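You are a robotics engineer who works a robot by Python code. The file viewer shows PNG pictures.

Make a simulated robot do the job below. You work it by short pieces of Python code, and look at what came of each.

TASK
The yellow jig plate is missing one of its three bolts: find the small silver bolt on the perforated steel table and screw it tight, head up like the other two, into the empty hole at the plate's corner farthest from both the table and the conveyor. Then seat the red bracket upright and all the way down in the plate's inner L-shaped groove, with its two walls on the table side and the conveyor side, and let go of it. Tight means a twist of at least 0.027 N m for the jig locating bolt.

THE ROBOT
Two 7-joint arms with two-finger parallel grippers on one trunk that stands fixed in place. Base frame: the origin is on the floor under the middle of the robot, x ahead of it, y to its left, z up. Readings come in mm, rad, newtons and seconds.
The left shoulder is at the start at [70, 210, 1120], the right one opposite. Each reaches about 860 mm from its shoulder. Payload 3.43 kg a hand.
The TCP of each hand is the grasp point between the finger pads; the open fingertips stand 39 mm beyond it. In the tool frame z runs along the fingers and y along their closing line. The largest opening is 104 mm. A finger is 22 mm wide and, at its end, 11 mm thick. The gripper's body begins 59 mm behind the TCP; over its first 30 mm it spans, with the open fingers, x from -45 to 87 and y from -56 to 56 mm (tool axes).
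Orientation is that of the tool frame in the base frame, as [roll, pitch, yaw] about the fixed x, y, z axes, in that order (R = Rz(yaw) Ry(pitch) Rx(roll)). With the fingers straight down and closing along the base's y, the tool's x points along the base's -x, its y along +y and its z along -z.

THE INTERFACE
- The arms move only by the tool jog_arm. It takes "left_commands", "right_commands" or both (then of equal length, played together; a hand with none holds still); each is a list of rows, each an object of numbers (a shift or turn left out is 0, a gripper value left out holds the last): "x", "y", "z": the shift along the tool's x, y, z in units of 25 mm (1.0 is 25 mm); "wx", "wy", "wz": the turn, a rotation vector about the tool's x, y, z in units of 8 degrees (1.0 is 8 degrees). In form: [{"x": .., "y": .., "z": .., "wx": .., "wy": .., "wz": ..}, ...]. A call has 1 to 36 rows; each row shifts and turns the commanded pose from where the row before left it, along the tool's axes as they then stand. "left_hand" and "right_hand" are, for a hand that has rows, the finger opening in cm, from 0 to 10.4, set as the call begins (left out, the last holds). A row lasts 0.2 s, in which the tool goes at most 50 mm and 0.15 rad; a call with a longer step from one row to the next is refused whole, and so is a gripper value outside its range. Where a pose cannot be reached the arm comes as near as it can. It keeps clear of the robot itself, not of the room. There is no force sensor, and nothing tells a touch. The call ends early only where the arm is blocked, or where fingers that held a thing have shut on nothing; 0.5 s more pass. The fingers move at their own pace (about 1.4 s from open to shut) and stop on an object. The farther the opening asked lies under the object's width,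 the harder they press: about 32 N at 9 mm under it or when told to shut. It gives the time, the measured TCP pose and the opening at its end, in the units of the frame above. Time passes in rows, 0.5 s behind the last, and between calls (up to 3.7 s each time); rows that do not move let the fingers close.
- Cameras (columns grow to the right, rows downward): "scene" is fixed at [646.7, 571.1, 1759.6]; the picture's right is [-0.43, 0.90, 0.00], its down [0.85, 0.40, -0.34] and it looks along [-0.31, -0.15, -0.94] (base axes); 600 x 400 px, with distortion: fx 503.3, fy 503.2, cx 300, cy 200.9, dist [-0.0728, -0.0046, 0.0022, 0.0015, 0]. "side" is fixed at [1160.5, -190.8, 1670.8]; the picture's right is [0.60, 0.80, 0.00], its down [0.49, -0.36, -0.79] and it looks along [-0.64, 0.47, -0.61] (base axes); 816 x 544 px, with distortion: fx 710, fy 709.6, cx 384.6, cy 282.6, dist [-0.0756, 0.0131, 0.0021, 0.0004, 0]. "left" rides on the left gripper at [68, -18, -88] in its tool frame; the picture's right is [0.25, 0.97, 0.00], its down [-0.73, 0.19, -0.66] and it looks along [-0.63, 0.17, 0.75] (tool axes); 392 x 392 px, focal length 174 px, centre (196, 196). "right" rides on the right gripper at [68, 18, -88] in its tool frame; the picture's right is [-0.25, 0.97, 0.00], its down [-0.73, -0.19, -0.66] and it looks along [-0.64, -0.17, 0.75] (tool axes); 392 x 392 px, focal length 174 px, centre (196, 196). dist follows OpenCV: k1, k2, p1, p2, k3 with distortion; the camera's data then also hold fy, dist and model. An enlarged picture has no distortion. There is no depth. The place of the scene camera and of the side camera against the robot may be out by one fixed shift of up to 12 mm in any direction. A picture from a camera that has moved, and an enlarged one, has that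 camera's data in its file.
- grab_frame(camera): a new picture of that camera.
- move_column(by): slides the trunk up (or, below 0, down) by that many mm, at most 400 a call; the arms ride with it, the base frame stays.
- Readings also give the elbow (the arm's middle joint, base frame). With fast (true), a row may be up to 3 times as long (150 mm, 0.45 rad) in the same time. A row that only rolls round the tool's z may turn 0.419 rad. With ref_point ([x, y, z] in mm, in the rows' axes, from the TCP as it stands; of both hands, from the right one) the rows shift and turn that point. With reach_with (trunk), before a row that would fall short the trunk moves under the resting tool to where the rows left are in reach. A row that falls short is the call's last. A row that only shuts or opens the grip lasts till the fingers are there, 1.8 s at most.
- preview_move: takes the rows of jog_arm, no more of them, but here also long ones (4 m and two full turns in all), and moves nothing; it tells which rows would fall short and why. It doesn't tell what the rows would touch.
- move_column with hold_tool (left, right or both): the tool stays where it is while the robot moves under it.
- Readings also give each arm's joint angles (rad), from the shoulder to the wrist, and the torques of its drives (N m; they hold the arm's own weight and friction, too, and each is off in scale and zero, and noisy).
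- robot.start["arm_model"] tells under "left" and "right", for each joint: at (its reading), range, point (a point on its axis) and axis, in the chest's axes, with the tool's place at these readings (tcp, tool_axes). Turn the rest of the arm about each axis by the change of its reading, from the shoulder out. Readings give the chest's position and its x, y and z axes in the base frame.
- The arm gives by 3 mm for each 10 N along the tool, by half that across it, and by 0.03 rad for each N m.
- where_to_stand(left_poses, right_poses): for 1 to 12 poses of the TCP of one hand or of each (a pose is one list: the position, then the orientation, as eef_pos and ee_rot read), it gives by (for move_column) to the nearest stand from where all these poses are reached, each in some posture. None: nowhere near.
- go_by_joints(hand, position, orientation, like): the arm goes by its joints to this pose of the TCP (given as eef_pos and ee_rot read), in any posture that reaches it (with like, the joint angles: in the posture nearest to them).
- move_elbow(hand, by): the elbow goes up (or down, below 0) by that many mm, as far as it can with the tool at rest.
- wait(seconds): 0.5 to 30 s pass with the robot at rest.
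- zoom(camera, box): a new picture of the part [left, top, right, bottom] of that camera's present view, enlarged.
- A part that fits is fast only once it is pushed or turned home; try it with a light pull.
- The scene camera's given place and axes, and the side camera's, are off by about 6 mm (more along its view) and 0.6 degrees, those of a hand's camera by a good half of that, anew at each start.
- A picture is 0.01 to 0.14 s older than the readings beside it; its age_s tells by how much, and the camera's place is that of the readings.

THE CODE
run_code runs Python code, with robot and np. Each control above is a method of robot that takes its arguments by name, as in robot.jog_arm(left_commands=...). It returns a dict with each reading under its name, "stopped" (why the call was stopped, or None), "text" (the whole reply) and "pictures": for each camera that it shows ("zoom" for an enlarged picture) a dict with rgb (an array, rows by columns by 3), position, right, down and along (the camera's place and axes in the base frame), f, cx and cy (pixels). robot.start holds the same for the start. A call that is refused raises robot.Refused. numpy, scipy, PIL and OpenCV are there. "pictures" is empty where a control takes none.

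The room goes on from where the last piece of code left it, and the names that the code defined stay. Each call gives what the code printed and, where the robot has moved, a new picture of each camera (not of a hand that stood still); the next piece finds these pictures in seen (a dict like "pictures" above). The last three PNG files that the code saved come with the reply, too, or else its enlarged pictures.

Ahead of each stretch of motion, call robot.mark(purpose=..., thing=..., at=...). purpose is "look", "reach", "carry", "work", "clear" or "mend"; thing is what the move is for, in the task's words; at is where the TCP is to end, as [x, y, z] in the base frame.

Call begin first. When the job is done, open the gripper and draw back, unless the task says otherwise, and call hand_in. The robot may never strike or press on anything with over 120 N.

Request:
begin()

```text
The code runs in /workdir/runs/start0.
time: 0.0
left_eef_pos: [316.2, 389.7, 1128.0]
left_ee_rot: [-3.141, 0.001, 3.14]
left_opening: 104.0
left_joint angles: [0.108, 2.416, 0.239, 2.119, -1.309, 0.878, 2.302]
left_joint torques: [6.62, 6.82, 4.29, -3.56, 0.03, 0.05, -0.04]
left_elbow: [70.4, 441.3, 1391.3]
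right_eef_pos: [369.3, 74.1, 1115.4]
right_ee_rot: [-3.141, -0.001, -3.14]
right_opening: 104.1
right_joint angles: [2.527, -0.037, -1.796, 1.74, -1.084, 0.89, -2.817]
right_joint torques: [11.64, 9.84, 3.51, -5.56, 0.08, 0.12, 0.04]
right_elbow: [275.8, -169.5, 1403.0]
trunk travel left (down, up): [-614.0, 326.0]
chest position: [2.8, 2.0, 1119.2]
chest axes: [[1.0, 0.0, -0.0025], [0.0, 1.0, -0.0019], [0.0025, 0.0019, 1.0]]
at 0 s; pictures: scene, right, left, side
```

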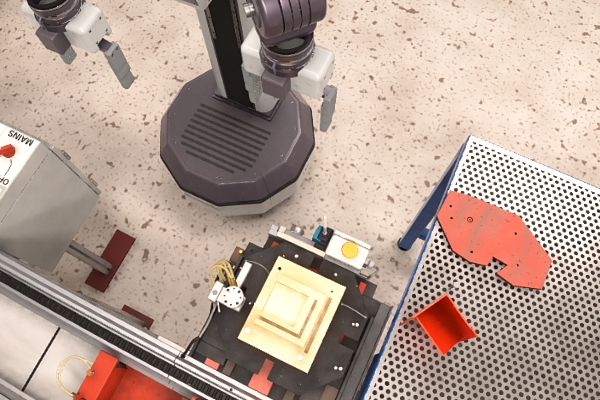

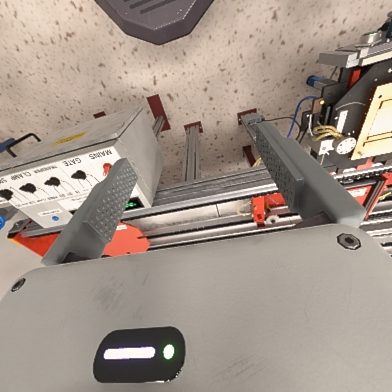

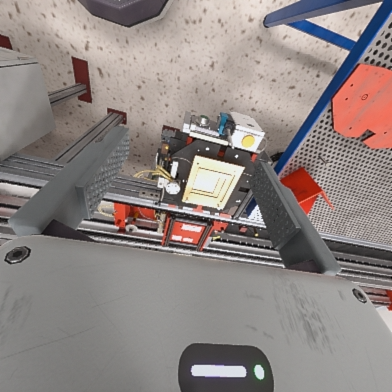

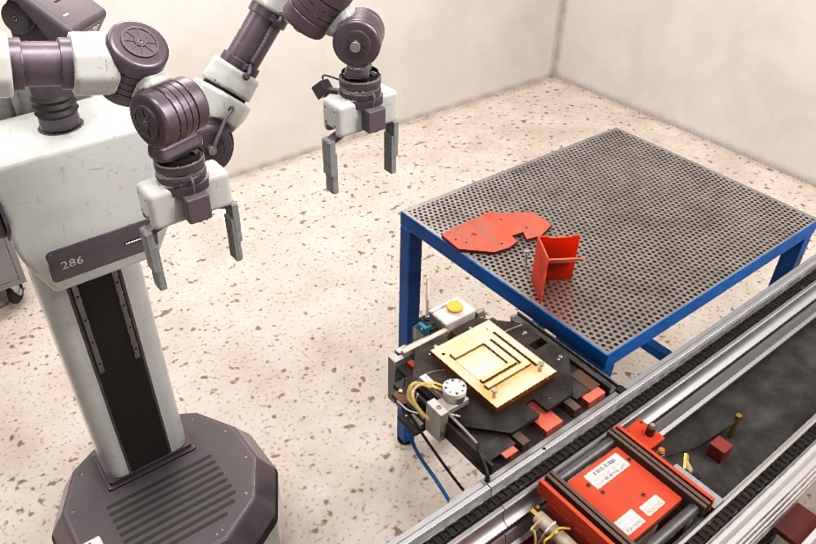

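```python
from PIL import Image
import cv2
print(robot.start.keys())
print(robot.start['arm_model'])
def save(p,name): Image.fromarray(np.asarray(p['rgb']).astype('uint8')).save(name)
Z={}
def zm(cam,box,name):
    r=robot.zoom(camera=cam,box=box); p=r['pictures']['zoom']; Z[name]=p; save(p,name+'.png'); print(name,p['rgb'].shape,{k:v for k,v in p.items() if k!='rgb'}); return p
zm('scene',[225,245,360,380],'sc_plate')
zm('side',[420,305,570,420],'sd_plate')
zm('side',[430,190,610,310],'sd_table')
```

```text
dict_keys(['stopped', 'text', 'time', 'left_eef_pos', 'left_ee_rot', 'left_opening', 'left_joint angles', 'left_joint torques', 'left_elbow', 'right_eef_pos', 'right_ee_rot', 'right_opening', 'right_joint angles', 'right_joint torques', 'right_elbow', 'trunk travel left (down, up)', 'chest position', 'chest axes', 'pictures', 'arm_model'])
{'left': {'at': [0.10873, 2.41588, 0.23841, 2.11866, -1.30917, 0.87825, 2.30226], 'range': [[-1.15192, 2.96706], [-0.40143, 2.56563], [-2.56563, 2.56563], [0.03491, 2.51327], [-1.46608, 1.46608], [-2.00713, 2.00713], [-3.00197, 3.00197]], 'point': [[67.3, 136.7, 0.7], [67.3, 207.4, 0.8], [58.4, 277.9, 80.1], [66.5, 437.2, 273.2], [269.6, 340.8, 260.3], [308.7, 384.3, 212.2], [308.9, 384.5, 157.2]], 'axis': [[0.0, -1.0, -0.0019], [0.9938, -0.0002, 0.111], [0.083, -0.6622, -0.7447], [0.3063, 0.728, -0.6133], [-0.4231, -0.473, -0.7728], [-0.7444, 0.6677, -0.0011], [-0.0041, -0.003, 1.0]], 'slides': [False, False, False, False, False, False, False], 'tcp': [309.5, 384.9, 12.7], 'tool_axes': [[-1.0, -0.0003, -0.0041], [-0.0003, 1.0, 0.003], [0.0041, 0.003, -1.0]]}, 'right': {'at': [2.52793, -0.037, -1.79542, 1.74009, -1.08437, 0.89047, -2.81679], 'range': [[-1.15192, 2.96706], [-0.40143, 2.56563], [-2.56563, 2.56563], [0.03491, 2.51327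], [-1.46608, 1.46608], [-2.00713, 2.00713], [-3.00197, 3.00197]], 'point': [[67.3, -141.0, 0.1], [67.3, -211.7, 0.0], [128.4, -207.9, 87.2], [275.8, -169.5, 285.9], [307.8, 49.5, 244.6], [363.8, 68.5, 197.3], [364.0, 68.6, 142.3]], 'axis': [[0.0, -1.0, -0.0019], [0.8189, 0.0011, -0.5739], [0.5735, 0.0354, 0.8184], [-0.8031, 0.2215, 0.5532], [0.5926, 0.1991, 0.7805], [-0.3199, 0.9474, 0.0012], [0.0044, 0.0028, -1.0]], 'slides': [False, False, False, False, False, False, False], 'tcp': [364.7, 69.0, -2.2], 'tool_axes': [[-1.0, -0.0009, -0.0044], [-0.0009, 1.0, 0.0028], [0.0044, 0.0028, -1.0]]}}
sc_plate (396, 600, 3) {'position': array([ 646.7,  571.1, 1759.6]), 'right': array([-0.428 ,  0.9038,  0.    ]), 'down': array([ 0.8496,  0.4024, -0.3409]), 'along': array([-0.3081, -0.1459, -0.9401]), 'f': 1457.4, 'cx': 322.3, 'cy': -127.9, 'age_s': 0.063}
sd_plate (542, 816, 3) {'position': array([1160.5, -190.8, 1670.8]), 'right': array([0.5959, 0.8031, 0.    ]), 'down': array([ 0.4887, -0.3626, -0.7936]), 'along': array([-0.6373,  0.4729, -0.6085]), 'f': 3320.9, 'cx': -111.5, 'cy': -104.8, 'age_s': 0.066}
sd_table (542, 816, 3) {'position': array([1160.5, -190.8, 1670.8]), 'right': array([0.5959, 0.8031, 0.    ]), 'down': array([ 0.4887, -0.3626, -0.7936]), 'along': array([-0.6373,  0.4729, -0.6085]), 'f': 3175.9, 'cx': -202.4, 'cy': 419.1, 'age_s': 0.066}
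at 0 s; pictures: sc_plate.png, sd_plate.png, sd_table.png
```

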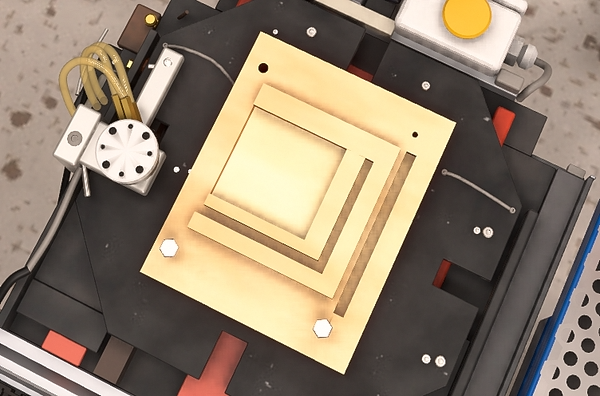

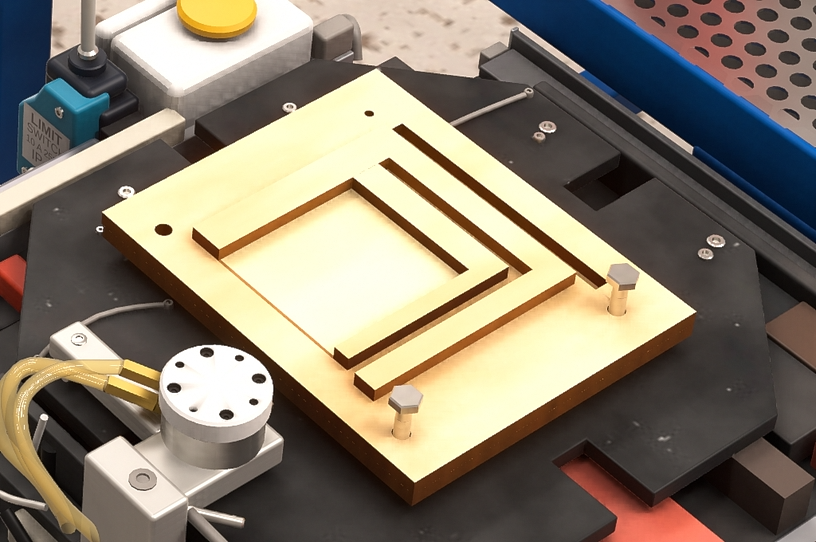

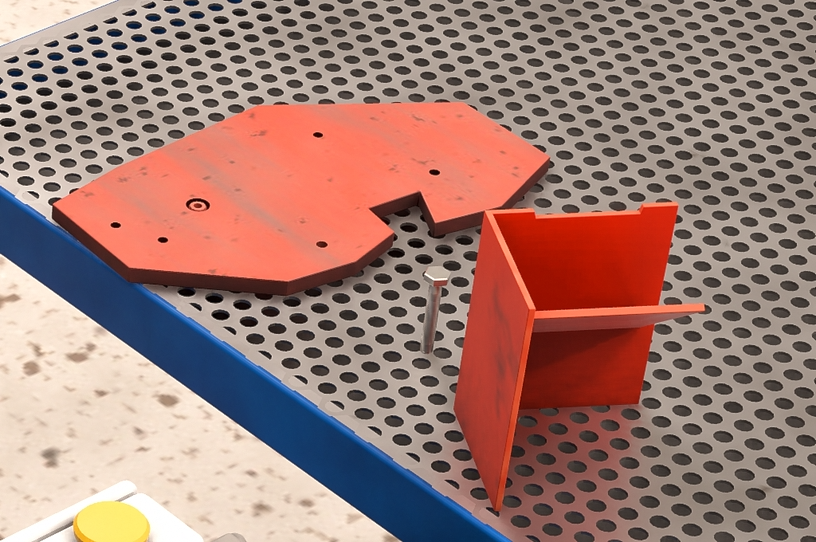

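```python
zm('scene',[400,265,500,365],'sc_br')
zm('side',[505,220,600,310],'sd_br')
zm('scene',[425,265,485,305],'sc_bolt')
```

```text
sc_br (396, 600, 3) {'position': array([ 646.7,  571.1, 1759.6]), 'right': array([-0.428 ,  0.9038,  0.    ]), 'down': array([ 0.8496,  0.4024, -0.3409]), 'along': array([-0.3081, -0.1459, -0.9401]), 'f': 1943.6, 'cx': -286.3, 'cy': -248.2, 'age_s': 0.063}
sd_br (542, 816, 3) {'position': array([1160.5, -190.8, 1670.8]), 'right': array([0.5959, 0.8031, 0.    ]), 'down': array([ 0.4887, -0.3626, -0.7936]), 'along': array([-0.6373,  0.4729, -0.6085]), 'f': 4240.7, 'cx': -600.5, 'cy': 378.0, 'age_s': 0.066}
sc_bolt (396, 600, 3) {'position': array([ 646.7,  571.1, 1759.6]), 'right': array([-0.428 ,  0.9038,  0.    ]), 'down': array([ 0.8496,  0.4024, -0.3409]), 'along': array([-0.3081, -0.1459, -0.9401]), 'f': 4883.5, 'cx': -1216.1, 'cy': -624.5, 'age_s': 0.063}
at 0 s; pictures: sc_br.png, sd_br.png, sc_bolt.png
```

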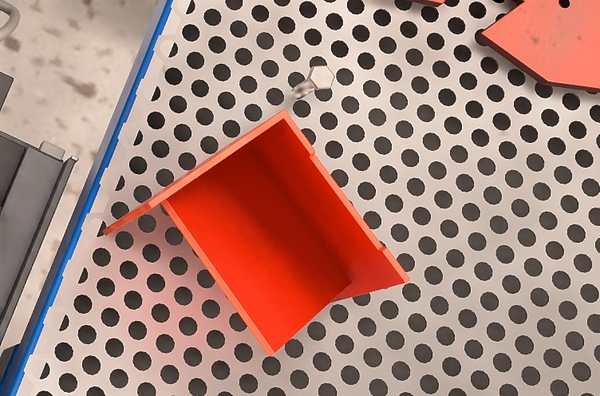

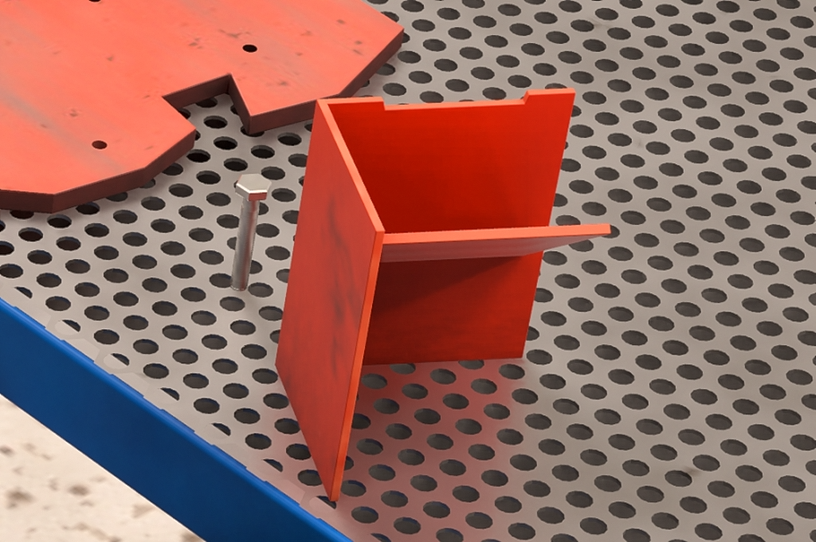

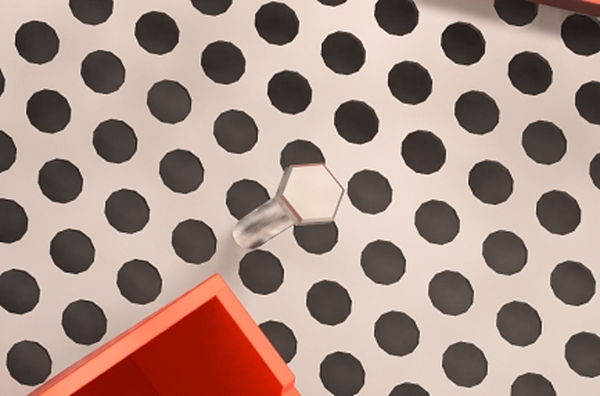

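```python
def ray(p,uv):
    d=np.array(p['along'])+np.array(p['right'])*(uv[0]-p['cx'])/p['f']+np.array(p['down'])*(uv[1]-p['cy'])/p['f']
    return np.array(p['position'],float),d/np.linalg.norm(d)
def tri(*obs):
    A=np.zeros((3,3));b=np.zeros(3);rs=[]
    for p,uv in obs:
        if isinstance(p,str): p=Z[p]
        o,d=ray(p,uv);M=np.eye(3)-np.outer(d,d);A+=M;b+=M@o;rs.append((o,d))
    X=np.linalg.solve(A,b)
    return X,[float(np.linalg.norm(np.cross(X-o,d))) for o,d in rs]
def onz(p,uv,z):
    if isinstance(p,str): p=Z[p]
    o,d=ray(p,uv);return o+d*(z-o[2])/d[2]
def proj(p,X):
    if isinstance(p,str): p=Z[p]
    v=np.array(X,float)-p['position'];z=v@p['along']
    return np.array([p['cx']+p['f']*(v@p['right'])/z,p['cy']+p['f']*(v@p['down'])/z])
np.set_printoptions(precision=2,suppress=True)
pts={
'hole':(('sc_plate',(263,68)),('sd_plate',(163,230))),
'smallhole':(('sc_plate',(415,134.5)),('sd_plate',(369,113.5))),
'c_hole':(('sc_plate',(261,31)),('sd_plate',(103,213))),
'c_small':(('sc_plate',(455,123)),('sd_plate',(378,69))),
'c_tc':(('sc_plate',(345,374)),('sd_plate',(697,313))),
'c_c':(('sc_plate',(140,271)),('sd_plate',(414,484))),
'boltA':(('sc_plate',(169,247)),('sd_plate',(406,394))),
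'boltB':(('sc_plate',(322.5,328)),('sd_plate',(624,273))),
'bolt':(('sc_bolt',(313,192)),('sd_br',(253,182))),
'boltfoot':(('sc_bolt',(246,238)),('sd_br',(239,288))),
'br_corner':(('sc_br',(285,110)),('sd_br',(316,100))),
'br_Bend_out':(('sc_br',(410,280)),('sd_br',(573,88))),
'br_Aend_out':(('sc_br',(151,199)),('sd_br',(376,234))),
'br_Cend':(('sc_br',(271,356)),('sd_br',(611,233))),
'br_Afoot':(('sc_br',(104,234)),('sd_br',(333,501))),
}
P={}
for k,v in pts.items():
    X,e=tri(*v);P[k]=X;print(k,X,np.round(e,1))
```

```text
hole [475.62 446.42 797.32] [1.4 1.4]
smallhole [472.53 556.54 796.63] [1.4 1.4]
c_hole [453.74 434.25 796.83] [1.9 1.9]
c_small [454.73 577.57 797.2 ] [1.8 1.8]
c_tc [627.45 577.9  795.8 ] [1.2 1.2]
c_c [627.23 433.24 797.17] [1.3 1.3]
boltA [607.   445.9  817.58] [1.4 1.4]
boltB [609.53 553.86 816.34] [1.2 1.2]
bolt [369.35 761.47 834.26] [1.3 1.3]
boltfoot [370.11 761.66 789.23] [1.2 1.2]
br_corner [409.78 738.13 899.12] [1.2 1.2]
br_Bend_out [455.46 810.95 899.22] [1. 1.]
br_Aend_out [471.66 699.23 897.59] [2.1 2.1]
br_Cend [508.8  770.13 888.7 ] [1.1 1.1]
br_Afoot [474.1  699.63 790.62] [0.8 0.8]
at 0 s; pictures: none, as the robot has not moved
```

```python
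zm('scene',[250,270,340,330],'sc_g1')
zm('scene',[245,305,335,365],'sc_g2')
zm('side',[440,330,545,400],'sd_g')
```

```text
sc_g1 (396, 600, 3) {'position': array([ 646.7,  571.1, 1759.6]), 'right': array([-0.43,  0.9 ,  0.  ]), 'down': array([ 0.85,  0.4 , -0.34]), 'along': array([-0.31, -0.15, -0.94]), 'f': 3292.6, 'cx': 333.2, 'cy': -452.5, 'age_s': 0.063}
sc_g2 (396, 600, 3) {'position': array([ 646.7,  571.1, 1759.6]), 'right': array([-0.43,  0.9 ,  0.  ]), 'down': array([ 0.85,  0.4 , -0.34]), 'along': array([-0.31, -0.15, -0.94]), 'f': 3264.8, 'cx': 366.0, 'cy': -676.5, 'age_s': 0.063}
sd_g (542, 816, 3) {'position': array([1160.5, -190.8, 1670.8]), 'right': array([0.6, 0.8, 0. ]), 'down': array([ 0.49, -0.36, -0.79]), 'along': array([-0.64,  0.47, -0.61]), 'f': 5454.6, 'cx': -424.2, 'cy': -364.5, 'age_s': 0.066}
at 0 s; pictures: sc_g1.png, sc_g2.png, sd_g.png
```

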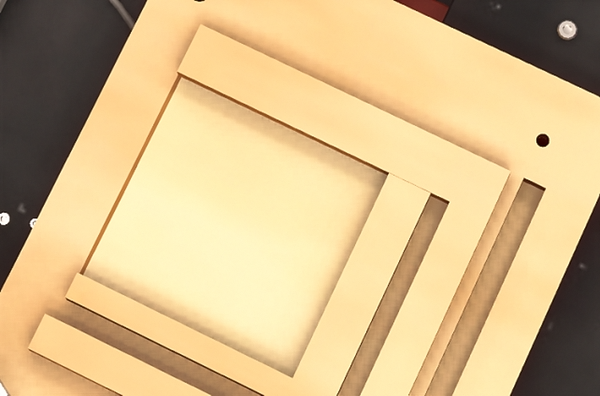

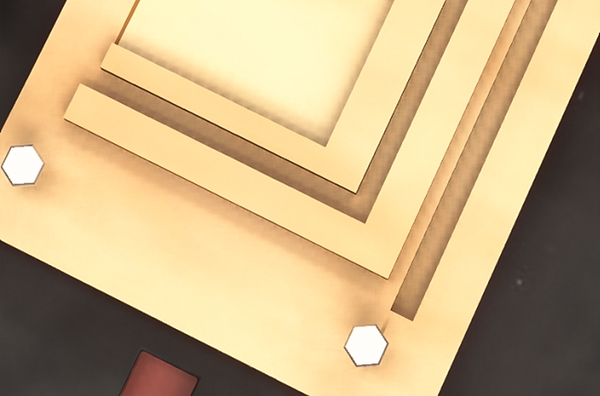

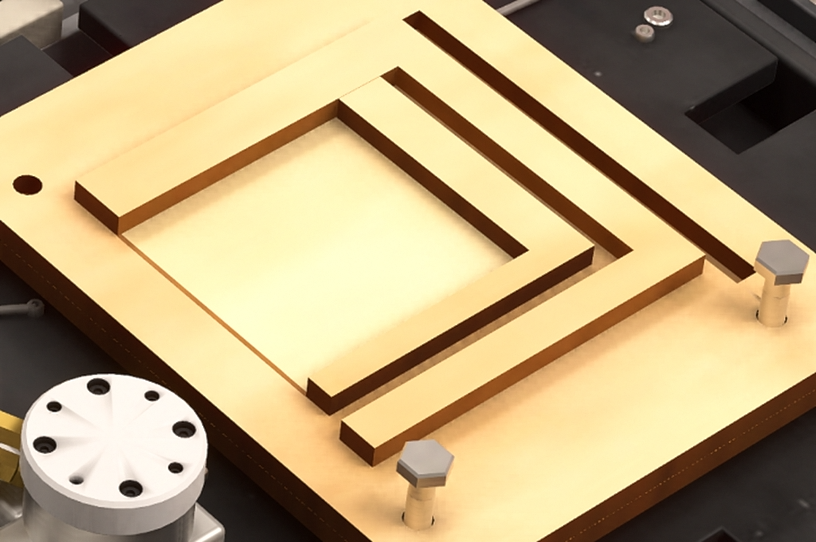

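```python
pts={
'rib0_a':(('sc_g1',(201,24)),('sd_g',(76,181))),
'rib0_b':(('sc_g1',(177,71)),('sd_g',(119,219))),
'pocket_c':(('sc_g1',(389,173)),('sd_g',(339,99))),
'gr_end_in':(('sc_g1',(431,193)),('sd_g',(381,75))),
'gr_end_out':(('sc_g1',(450,201)),('sd_g',(398,66))),
'in_corner':(('sc_g2',(357,192)),('sd_g',(595,246))),
'out_corner':(('sc_g2',(366,223)),('sd_g',(634,250))),
'in_open':(('sc_g2',(100.5,68)),('sd_g',(330,397))),
'in_open2':(('sc_g2',(113,42)),('sd_g',(307,378))),
'out_open':(('sc_g2',(80,83)),('sd_g',(341,421))),
'out_open2':(('sc_g2',(64,118)),('sd_g',(374,448))),
'rib_outer_corner':(('sc_g2',(388,278)),('sd_g',(705,256))),
'pocket_tc':(('sc_g2',(326,147)),('sd_g',(528,250))),
}
for k,v in pts.items():
    X,e=tri(*v);P[k]=X;print(k,X,np.round(e,1), onz(v[0][0],v[0][1],803), onz(v[1][0],v[1][1],803))
zm('scene',[405,285,485,345],'sc_b1')
zm('side',[525,228,595,275],'sd_b1')
zm('side',[512,243,542,273],'sd_bolt')
```

```text
rib0_a [485.67 452.21 803.14] [1.6 1.6] [484.31 451.26 803.  ] [487.09 452.97 803.  ]
rib0_b [501.09 451.95 802.98] [1.6 1.6] [499.78 451.03 803.  ] [502.6  452.59 803.  ]
pocket_c [501.35 520.38 803.04] [1.4 1.4] [500.14 519.56 803.  ] [502.66 521.04 803.  ]
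gr_end_in [501.42 533.77 803.46] [1.4 1.4] [500.16 532.94 803.  ] [502.39 534.78 803.  ]
gr_end_out [501.07 539.66 802.9 ] [1.4 1.4] [499.89 538.85 803.  ] [502.47 540.2  803.  ]
in_corner [572.71 533.48 802.79] [1.3 1.3] [571.61 532.73 803.  ] [574.03 533.95 803.  ]
out_corner [579.27 539.4  803.16] [1.3 1.3] [578.22 538.69 803.  ] [580.26 540.16 803.  ]
in_open [572.79 451.78 803.53] [1. 1.] [571.93 451.14 803.  ] [573.34 452.63 803.  ]
in_open2 [564.9  451.83 803.16] [1.3 1.3] [563.81 451.06 803.  ] [565.97 452.54 803.  ]
out_open [579.35 448.56 803.51] [1.3 1.3] [578.23 447.74 803.  ] [580.2  449.55 803.  ]
out_open2 [589.91 448.79 803.59] [1.1 1.1] [588.96 448.07 803.  ] [590.53 449.75 803.  ]
rib_outer_corner [590.08 551.37 802.72] [1.2 1.2] [589.11 550.71 803.  ] [591.29 551.73 803.  ]
pocket_tc [565.07 520.02 803.26] [1.1 1.1] [564.14 519.38 803.  ] [565.86 520.75 803.  ]
sc_b1 (396, 600, 3) {'position': array([ 646.7,  571.1, 1759.6]), 'right': array([-0.43,  0.9 ,  0.  ]), 'down': array([ 0.85,  0.4 , -0.34]), 'along': array([-0.31, -0.15, -0.94]), 'f': 3237.5, 'cx': -642.1, 'cy': -543.0, 'age_s': 0.063}
sd_b1 (542, 816, 3) {'position': array([1160.5, -190.8, 1670.8]), 'right': array([0.6, 0.8, 0. ]), 'down': array([ 0.49, -0.36, -0.79]), 'along': array([-0.64,  0.47, -0.61]), 'f': 8095.9, 'cx': -1602.8, 'cy': 629.3, 'age_s': 0.066}
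sd_bolt (542, 816, 3) {'position': array([1160.5, -190.8, 1670.8]), 'right': array([0.6, 0.8, 0. ]), 'down': array([ 0.49, -0.36, -0.79]), 'along': array([-0.64,  0.47, -0.61]), 'f': 10267.5, 'cx': -1657.6, 'cy': 629.1, 'age_s': 0.066}
at 0 s; pictures: sc_b1.png, sd_b1.png, sd_bolt.png
```

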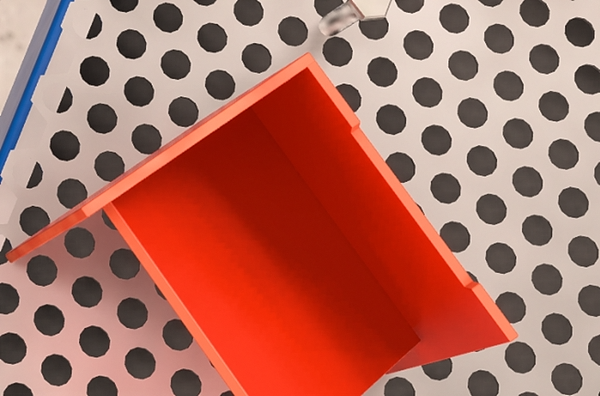

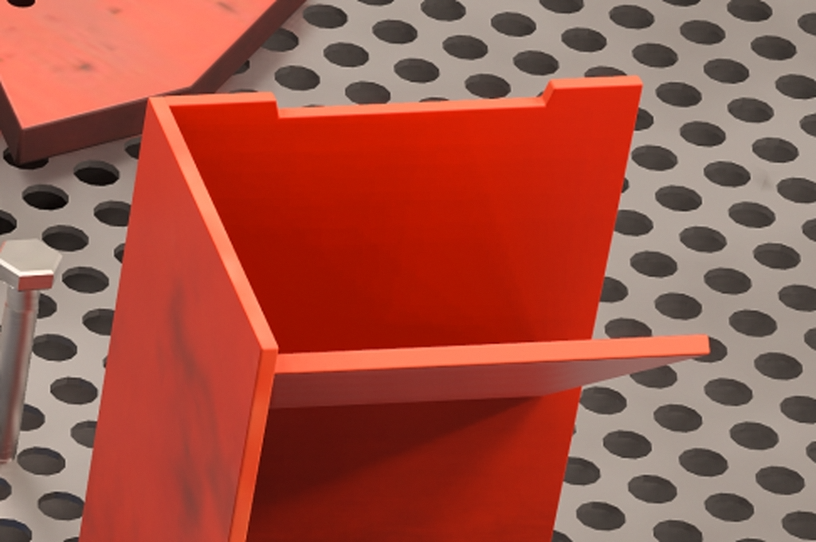

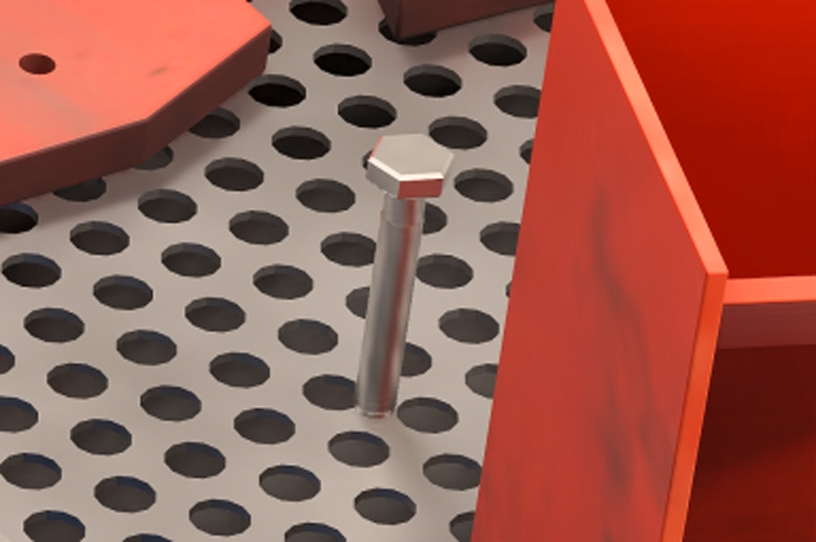

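```python
hv=[(291,166),(324,164),(345,190),(332,219),(301,221),(281,195)]
H=np.array([onz('sc_bolt',u,834.3) for u in hv]);c=H.mean(0);print(c)
for h in H: print(np.degrees(np.arctan2(*(h-c)[[1,0]])),np.linalg.norm(h-c))
zm('left',[178,148,248,218],'l_plate')
zm('right',[332,70,392,130],'r_plate')
zm('left',[275,145,345,215],'l_br')
```

```text
[368.38 760.67 834.3 ]
-119.78074004198866 6.158909658023414
178.0708761305909 6.114694047632163
119.63193608395393 6.276812725629139
57.6545074897971 5.972248799896415
-1.3427343451900926 6.07380529295623
-60.05963265005269 6.023345067220357
l_plate (392, 392, 3) {'position': array([ 246.2,  371.4, 1216.9]), 'right': array([-0.25,  0.97, -0.  ]), 'down': array([0.73, 0.19, 0.66]), 'along': array([ 0.64,  0.17, -0.75]), 'f': 972.1, 'cx': 100.8, 'cy': 268.8, 'age_s': 0.032}
r_plate (392, 392, 3) {'position': array([ 302.3,   90.9, 1202.3]), 'right': array([ 0.25,  0.97, -0.  ]), 'down': array([ 0.73, -0.19,  0.66]), 'along': array([ 0.64, -0.17, -0.75]), 'f': 1134.1, 'cx': -888.5, 'cy': 823.2, 'age_s': 0.026}
l_br (392, 392, 3) {'position': array([ 246.2,  371.4, 1216.9]), 'right': array([-0.25,  0.97, -0.  ]), 'down': array([0.73, 0.19, 0.66]), 'along': array([ 0.64,  0.17, -0.75]), 'f': 972.1, 'cx': -442.4, 'cy': 285.6, 'age_s': 0.032}
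at 0 s; pictures: l_plate.png, r_plate.png, l_br.png
```

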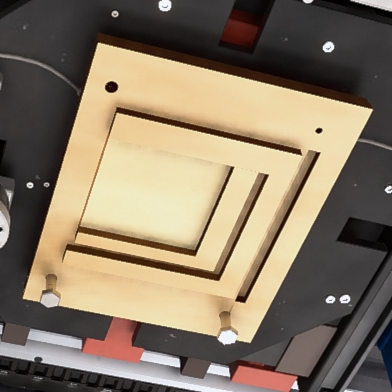

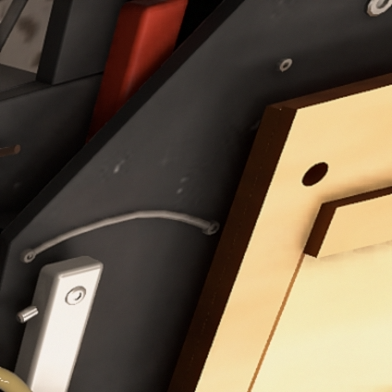

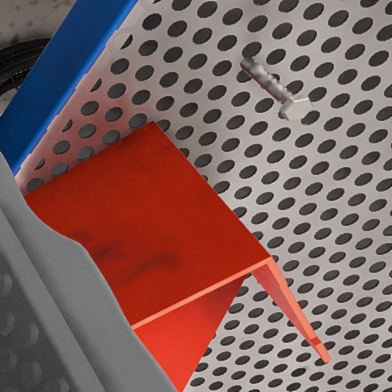

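```python
print(tri(('l_plate',(111,87)),('r_plate',(315,174))))
print(tri(('l_plate',(97,42)),('r_plate',(297,109))))
for n,cam,uv in [('hole','l_plate',(111,87)),('hole','r_plate',(315,174)),('smallhole','l_plate',(318.5,130.5)),('boltA','l_plate',(50,298)),('boltB','l_plate',(228,335.5)),('bolt','l_br',(299,109)),('boltfoot','l_br',(246,63)),('br_corner','l_br',(272,256))]:
    print(n,cam,P[n],onz(cam,uv,P[n][2]))
zm('side',[310,110,410,200],'sd_lf')
zm('scene',[235,60,345,140],'sc_lf')
zm('left',[0,100,392,300],'l_f')
```

```text
(array([478.36, 436.89, 799.7 ]), [3.58988457418167, 3.58988457418174])
(array([456.98, 424.31, 799.38]), [3.4728365947640643, 3.47283659476425])
hole l_plate [475.62 446.42 797.32] [483.77 438.16 797.32]
hole r_plate [475.62 446.42 797.32] [475.56 436.76 797.32]
smallhole l_plate [472.53 556.54 796.63] [481.76 547.19 796.63]
boltA l_plate [607.   445.9  817.58] [610.94 436.87 817.58]
boltB l_plate [609.53 553.86 816.34] [614.77 543.63 816.34]
bolt l_br [369.35 761.47 834.26] [381.96 751.4  834.26]
boltfoot l_br [370.11 761.66 789.23] [382.95 752.38 789.23]
br_corner l_br [409.78 738.13 899.12] [421.51 728.3  899.12]
sd_lf (542, 816, 3) {'position': array([1160.5, -190.8, 1670.8]), 'right': array([0.6, 0.8, 0. ]), 'down': array([ 0.49, -0.36, -0.79]), 'along': array([-0.64,  0.47, -0.61]), 'f': 4220.2, 'cx': 555.2, 'cy': 1033.8, 'age_s': 0.066}
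sc_lf (396, 600, 3) {'position': array([ 646.7,  571.1, 1759.6]), 'right': array([-0.43,  0.9 ,  0.  ]), 'down': array([ 0.85,  0.4 , -0.34]), 'along': array([-0.31, -0.15, -0.94]), 'f': 2449.5, 'cx': 349.5, 'cy': 692.5, 'age_s': 0.063}
l_f (392, 392, 3) {'position': array([ 246.2,  371.4, 1216.9]), 'right': array([-0.25,  0.97, -0.  ]), 'down': array([0.73, 0.19, 0.66]), 'along': array([ 0.64,  0.17, -0.75]), 'f': 173.6, 'cx': 196.0, 'cy': 196.0, 'age_s': 0.032}
at 0 s; pictures: sd_lf.png, sc_lf.png, l_f.png
```

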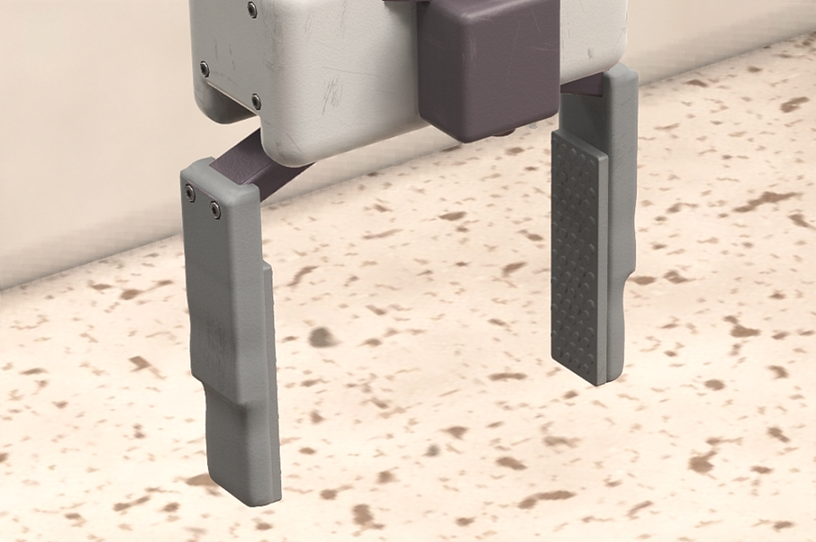

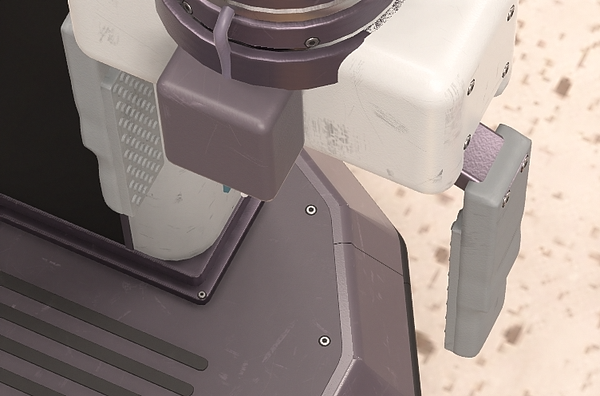

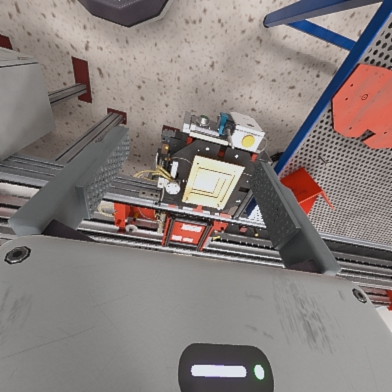

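```python
from scipy.spatial.transform import Rotation as Rot
S=robot.start
def pose(r,h='left'): return np.array(r[h+'_eef_pos'],float),Rot.from_euler('xyz',r[h+'_ee_rot']).as_matrix()
p0,R0=pose(S)
for sx in(-1,1):
  for sy in (-1,1):
    X=p0+R0@np.array([11*sx,52*sy,39]);print(sx,sy,X,proj('sd_lf',X),proj('sc_lf',X),proj('l_f',X))
print(tri(('sd_lf',(598,386)),('sc_lf',(444,346))))
def Rdown(yaw_deg):
    # yaw 0 = start orientation (closing along base y), positive = CCW from above
    return Rot.from_euler('z',yaw_deg,degrees=True).as_matrix()@np.diag([-1.,1,-1])
def rows_from(poses,p,R):
    out=[]
    for q,Q in poses:
        d=R.T@(np.array(q)-p)/25; w=np.degrees(Rot.from_matrix(R.T@Q).as_rotvec())/8
        out.append(dict(x=float(d[0]),y=float(d[1]),z=float(d[2]),wx=float(w[0]),wy=float(w[1]),wz=float(w[2])));p=np.array(q,float);R=Q
    return out
for yaw in (-61,-1,59):
    r=robot.preview_move(left_commands=rows_from([(np.array([376,752,960.]),Rdown(yaw)),(np.array([376,752,875.]),Rdown(yaw))],p0,R0));print(yaw,r['text'])
```

```text
-1 -1 [ 327.16  337.66 1089.04] [286.8  523.69] [111.2  253.18] [131.39 157.71]
-1 1 [ 327.32  441.66 1088.98] [595.96 410.91] [414.05 381.89] [247.78 183.61]
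1 -1 [ 305.16  337.69 1089.02] [242.04 490.46] [143.37 197.64] [131.93 131.82]
1 1 [ 305.32  441.69 1088.96] [549.41 380.36] [444.14 324.08] [259.41 163.29]
(array([ 316.65,  447.24, 1092.15]), [2.9879208745577506, 2.9879208745578985])
-61 every row is in reach
-1 every row is in reach
59 every row is in reach
at 0 s; pictures: scene, side
```

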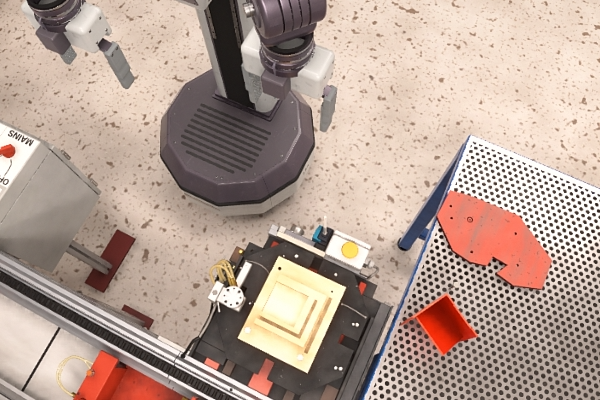

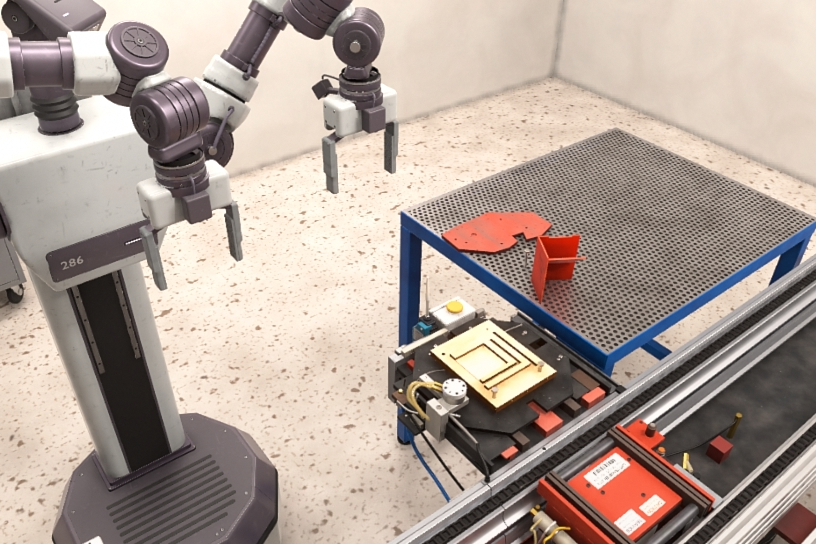

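```python
from scipy.special import comb
np.set_printoptions(precision=3,suppress=True,linewidth=160)
ST={'p':p0.copy(),'R':R0.copy(),'r':S}
LOG=[]
def bez(ctrl,n=400):
    c=np.array(ctrl,float);k=len(c)-1;t=np.linspace(0,1,n)[:,None]
    return sum(comb(k,i)*t**i*(1-t)**(k-i)*c[i] for i in range(k+1))
def prof(n):
    if n<=2: return np.arange(1,n+1)/n
    m=min(3,(n+1)//2)
    v=np.array([min(i+1,n-i,m)/m for i in range(n)]);return np.cumsum(v)/v.sum()
def plan(ctrl,R1=None,step=40,astep=0.14,rv=None,nmin=1,rspan=(0,1),p=None,R=None):
    p=ST['p'] if p is None else p;R=ST['R'] if R is None else R
    B=bez([p]+list(ctrl));L=np.r_[0,np.cumsum(np.linalg.norm(np.diff(B,axis=0),axis=1))]
    if rv is None: rv=np.zeros(3) if R1 is None else Rot.from_matrix(R1@R.T).as_rotvec()
    rv=np.array(rv,float)
    res=np.zeros(3) if R1 is None else Rot.from_matrix((Rot.from_rotvec(rv).as_matrix()@R).T@R1).as_rotvec()
    n=nmin
    while True:
        s=prof(n);sr=np.clip((s-rspan[0])/(rspan[1]-rspan[0]),0,1)
        if np.diff(np.r_[0,s]).max()*L[-1]<=step and np.diff(np.r_[0,sr]).max()*(np.linalg.norm(rv)+np.linalg.norm(res))<=astep: break
        n+=1
    out=[]
    for a,b in zip(s,sr):
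        q=np.array([np.interp(a*L[-1],L,B[:,i]) for i in range(3)]) if L[-1]>1e-9 else B[-1]
        out.append((q,Rot.from_rotvec(rv*b).as_matrix()@R@Rot.from_rotvec(res*b).as_matrix()))
    return out
def yawof(R): return np.degrees(np.arctan2(-R[1,0],-R[0,0]))
def rep(r):
    p,R=pose(r)
    print('t',r['time'],'stop',r['stopped'],'p',p,'cmd',ST['p'],'yaw %.1f/%.1f'%(yawof(R),yawof(ST['R'])),'zax',R[:2,2],'open',r['left_opening'])
    print('  q',r['left_joint angles'],'tq',r['left_joint torques'],'chest',r['chest position'])
def run(poses,hand=None,show=True,**k):
    rows=rows_from(poses,ST['p'],ST['R'])
    if hand is not None: k['left_hand']=hand
    r=robot.jog_arm(left_commands=rows,**k)
    ST['p'],ST['R']=np.array(poses[-1][0],float),poses[-1][1];ST['r']=r
    LOG.append((ST['p'].copy(),ST['R'].copy(),{a:b for a,b in r.items() if a!='pictures'}))
    if show: rep(r)
    if r['stopped']: print(r['text'])
    return r
robot.mark(purpose='reach',thing='small silver bolt',at=[377,752,950])
r=run(plan([[370,735,1110],[377,752,950]],Rdown(-1),step=45),hand=3.2)
print(r['text'])
```

```text
t 3.8 stop None p [372.9 750.  953.7] cmd [377. 752. 950.] yaw -1.2/-1.0 zax [-0.003 -0.001] open 31.6
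  q [-0.888, 2.183, -0.26, 0.689, -0.817, 1.145, 1.403] tq [12.98, 8.55, 0.59, -4.76, 0.14, 0.16, -0.06] chest [2.9, 4.4, 1119.4]
time: 3.8
left_eef_pos: [372.9, 750.0, 953.7]
left_ee_rot: [-3.141, -0.003, 3.121]
left_opening: 31.6
left_joint angles: [-0.888, 2.183, -0.26, 0.689, -0.817, 1.145, 1.403]
left_joint torques: [12.98, 8.55, 0.59, -4.76, 0.14, 0.16, -0.06]
left_elbow: [244.0, 503.2, 1222.8]
right_eef_pos: [369.3, 74.1, 1115.2]
right_ee_rot: [-3.141, -0.003, -3.139]
right_opening: 104.1
right_joint angles: [2.527, -0.033, -1.794, 1.745, -1.084, 0.89, -2.815]
right_joint torques: [11.77, 9.39, 3.63, -5.9, 0.1, 0.14, 0.0]
right_elbow: [282.0, -166.8, 1405.7]
left joints allow a turn about the tool's z of: [5.934, -1.745]
trunk travel left (down, up): [-614.0, 326.0]
chest position: [2.9, 4.4, 1119.4]
chest axes: [[1.0, 0.0, -0.003], [0.0, 1.0, -0.0028], [0.003, 0.0028, 1.0]]
at 4 s; pictures: scene, left, side
```

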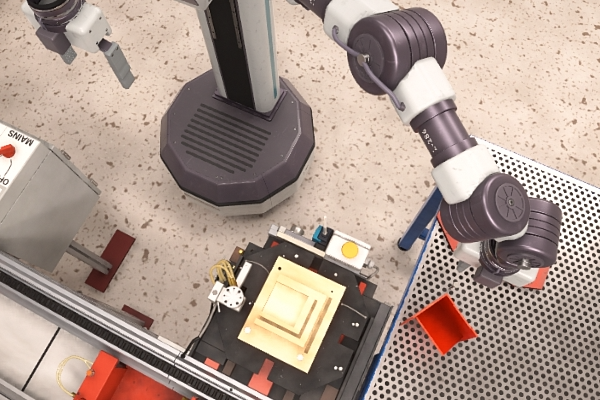

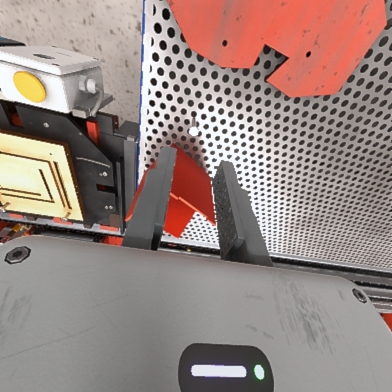

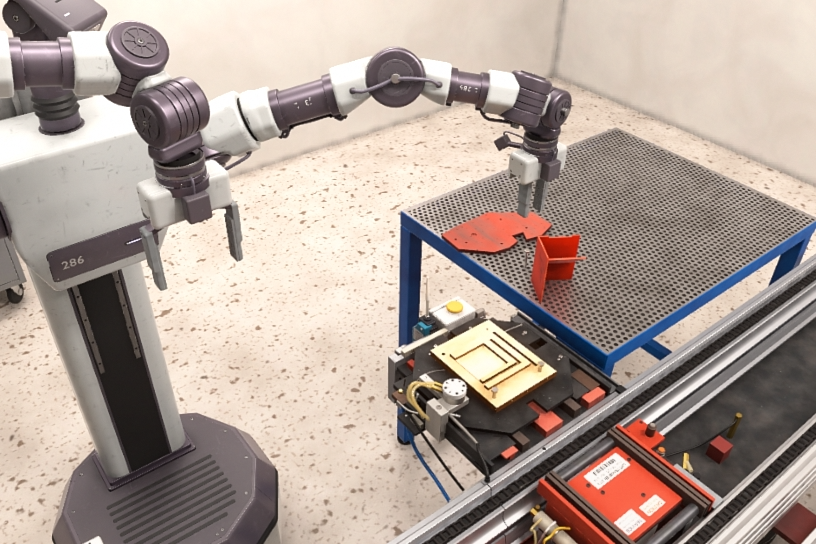

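```python
ZR={}
def zm(cam,box,name,pr=False):
    r=robot.zoom(camera=cam,box=[int(round(b)) for b in box]); p=r['pictures']['zoom']; Z[name]=p; save(p,name+'.png'); ZR[name]={k:v for k,v in r.items() if k!='pictures'}
    p['st']=(ST['p'].copy(),ST['R'].copy(),pose(ST['r']))
    print(name,p['position'],p['f'],p['cx'],p['cy'])
    if pr: print(r['text'])
    return p
zm('left',[155,108,240,193],'l1',True)
zm('side',[480,190,590,272],'sd1')
zm('scene',[425,235,515,300],'sc1')
p1,R1=pose(ST['r'])
print(p1+R1@np.array([68,-18,-88]), R0.T@(Z['l_plate']['position']-p0),R1.T@(Z['l1']['position']-p1))
print({k:v for k,v in seen['left'].items() if k!='rgb'})
print(r['pictures'].keys())
```

```text
l1 [ 305.   733.7 1040.8] 800.5 189.1 405.8
4.61 times; it has an f, cx and cy of its own
sd1 [1160.5 -190.8 1670.8] 4642.2 -581.0 611.5
sc1 [ 646.7  571.1 1759.6] 3011.1 -727.4 -204.7
[ 304.809  733.451 1041.914] [ 69.882 -18.464 -88.959] [ 67.811 -17.746 -86.886]
{'position': array([ 305. ,  733.7, 1040.8]), 'right': array([-0.236,  0.972,  0.002]), 'down': array([0.734, 0.177, 0.656]), 'along': array([ 0.637,  0.157, -0.755]), 'f': 173.6, 'cx': 196.0, 'cy': 196.0, 'age_s': 0.036}
dict_keys([])
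at 4 s; pictures: l1.png, sd1.png, sc1.png
```

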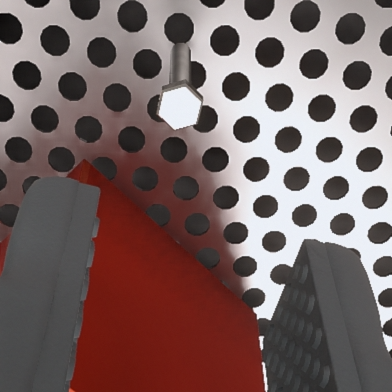

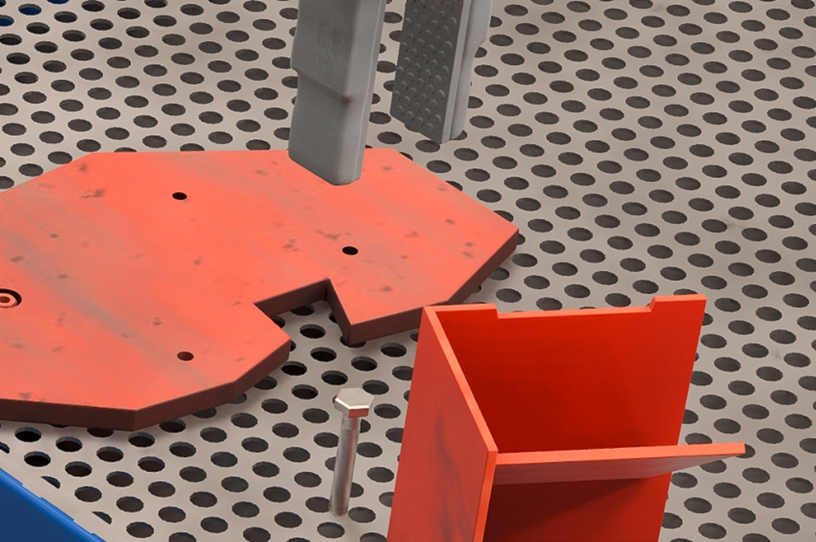

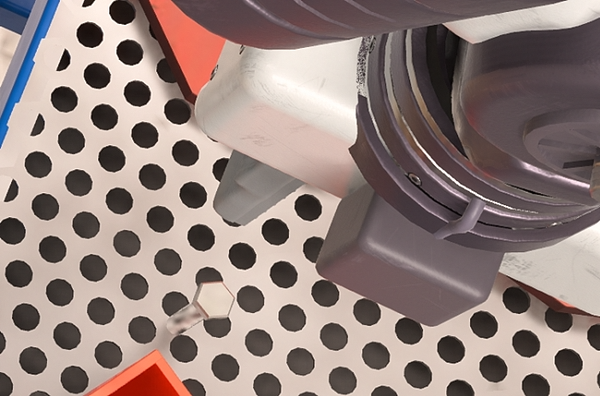

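```python
print(tri(('sd1',(361,179)),('sc1',(241,226))))
print(onz('l1',(181,108),832),onz('l1',(181,50),787))
zm('side',[505,185,565,225],'sd1f')
zm('left',[0,160,90,250],'l1p')
zm('left',[150,120,250,245],'l1b')
```

```text
(array([374.641, 742.874, 924.919]), [1.8692918361052477, 1.8692918361051232])
[381.481 750.584 832.   ] [380.847 750.18  787.   ]
sd1f [1160.5 -190.8 1670.8] 9465.7 -1607.4 1312.8
l1p [ 305.   733.7 1040.8] 756.0 853.7 156.8
l1b [ 305.   733.7 1040.8] 544.4 183.5 238.3
at 4 s; pictures: sd1f.png, l1p.png, l1b.png
```

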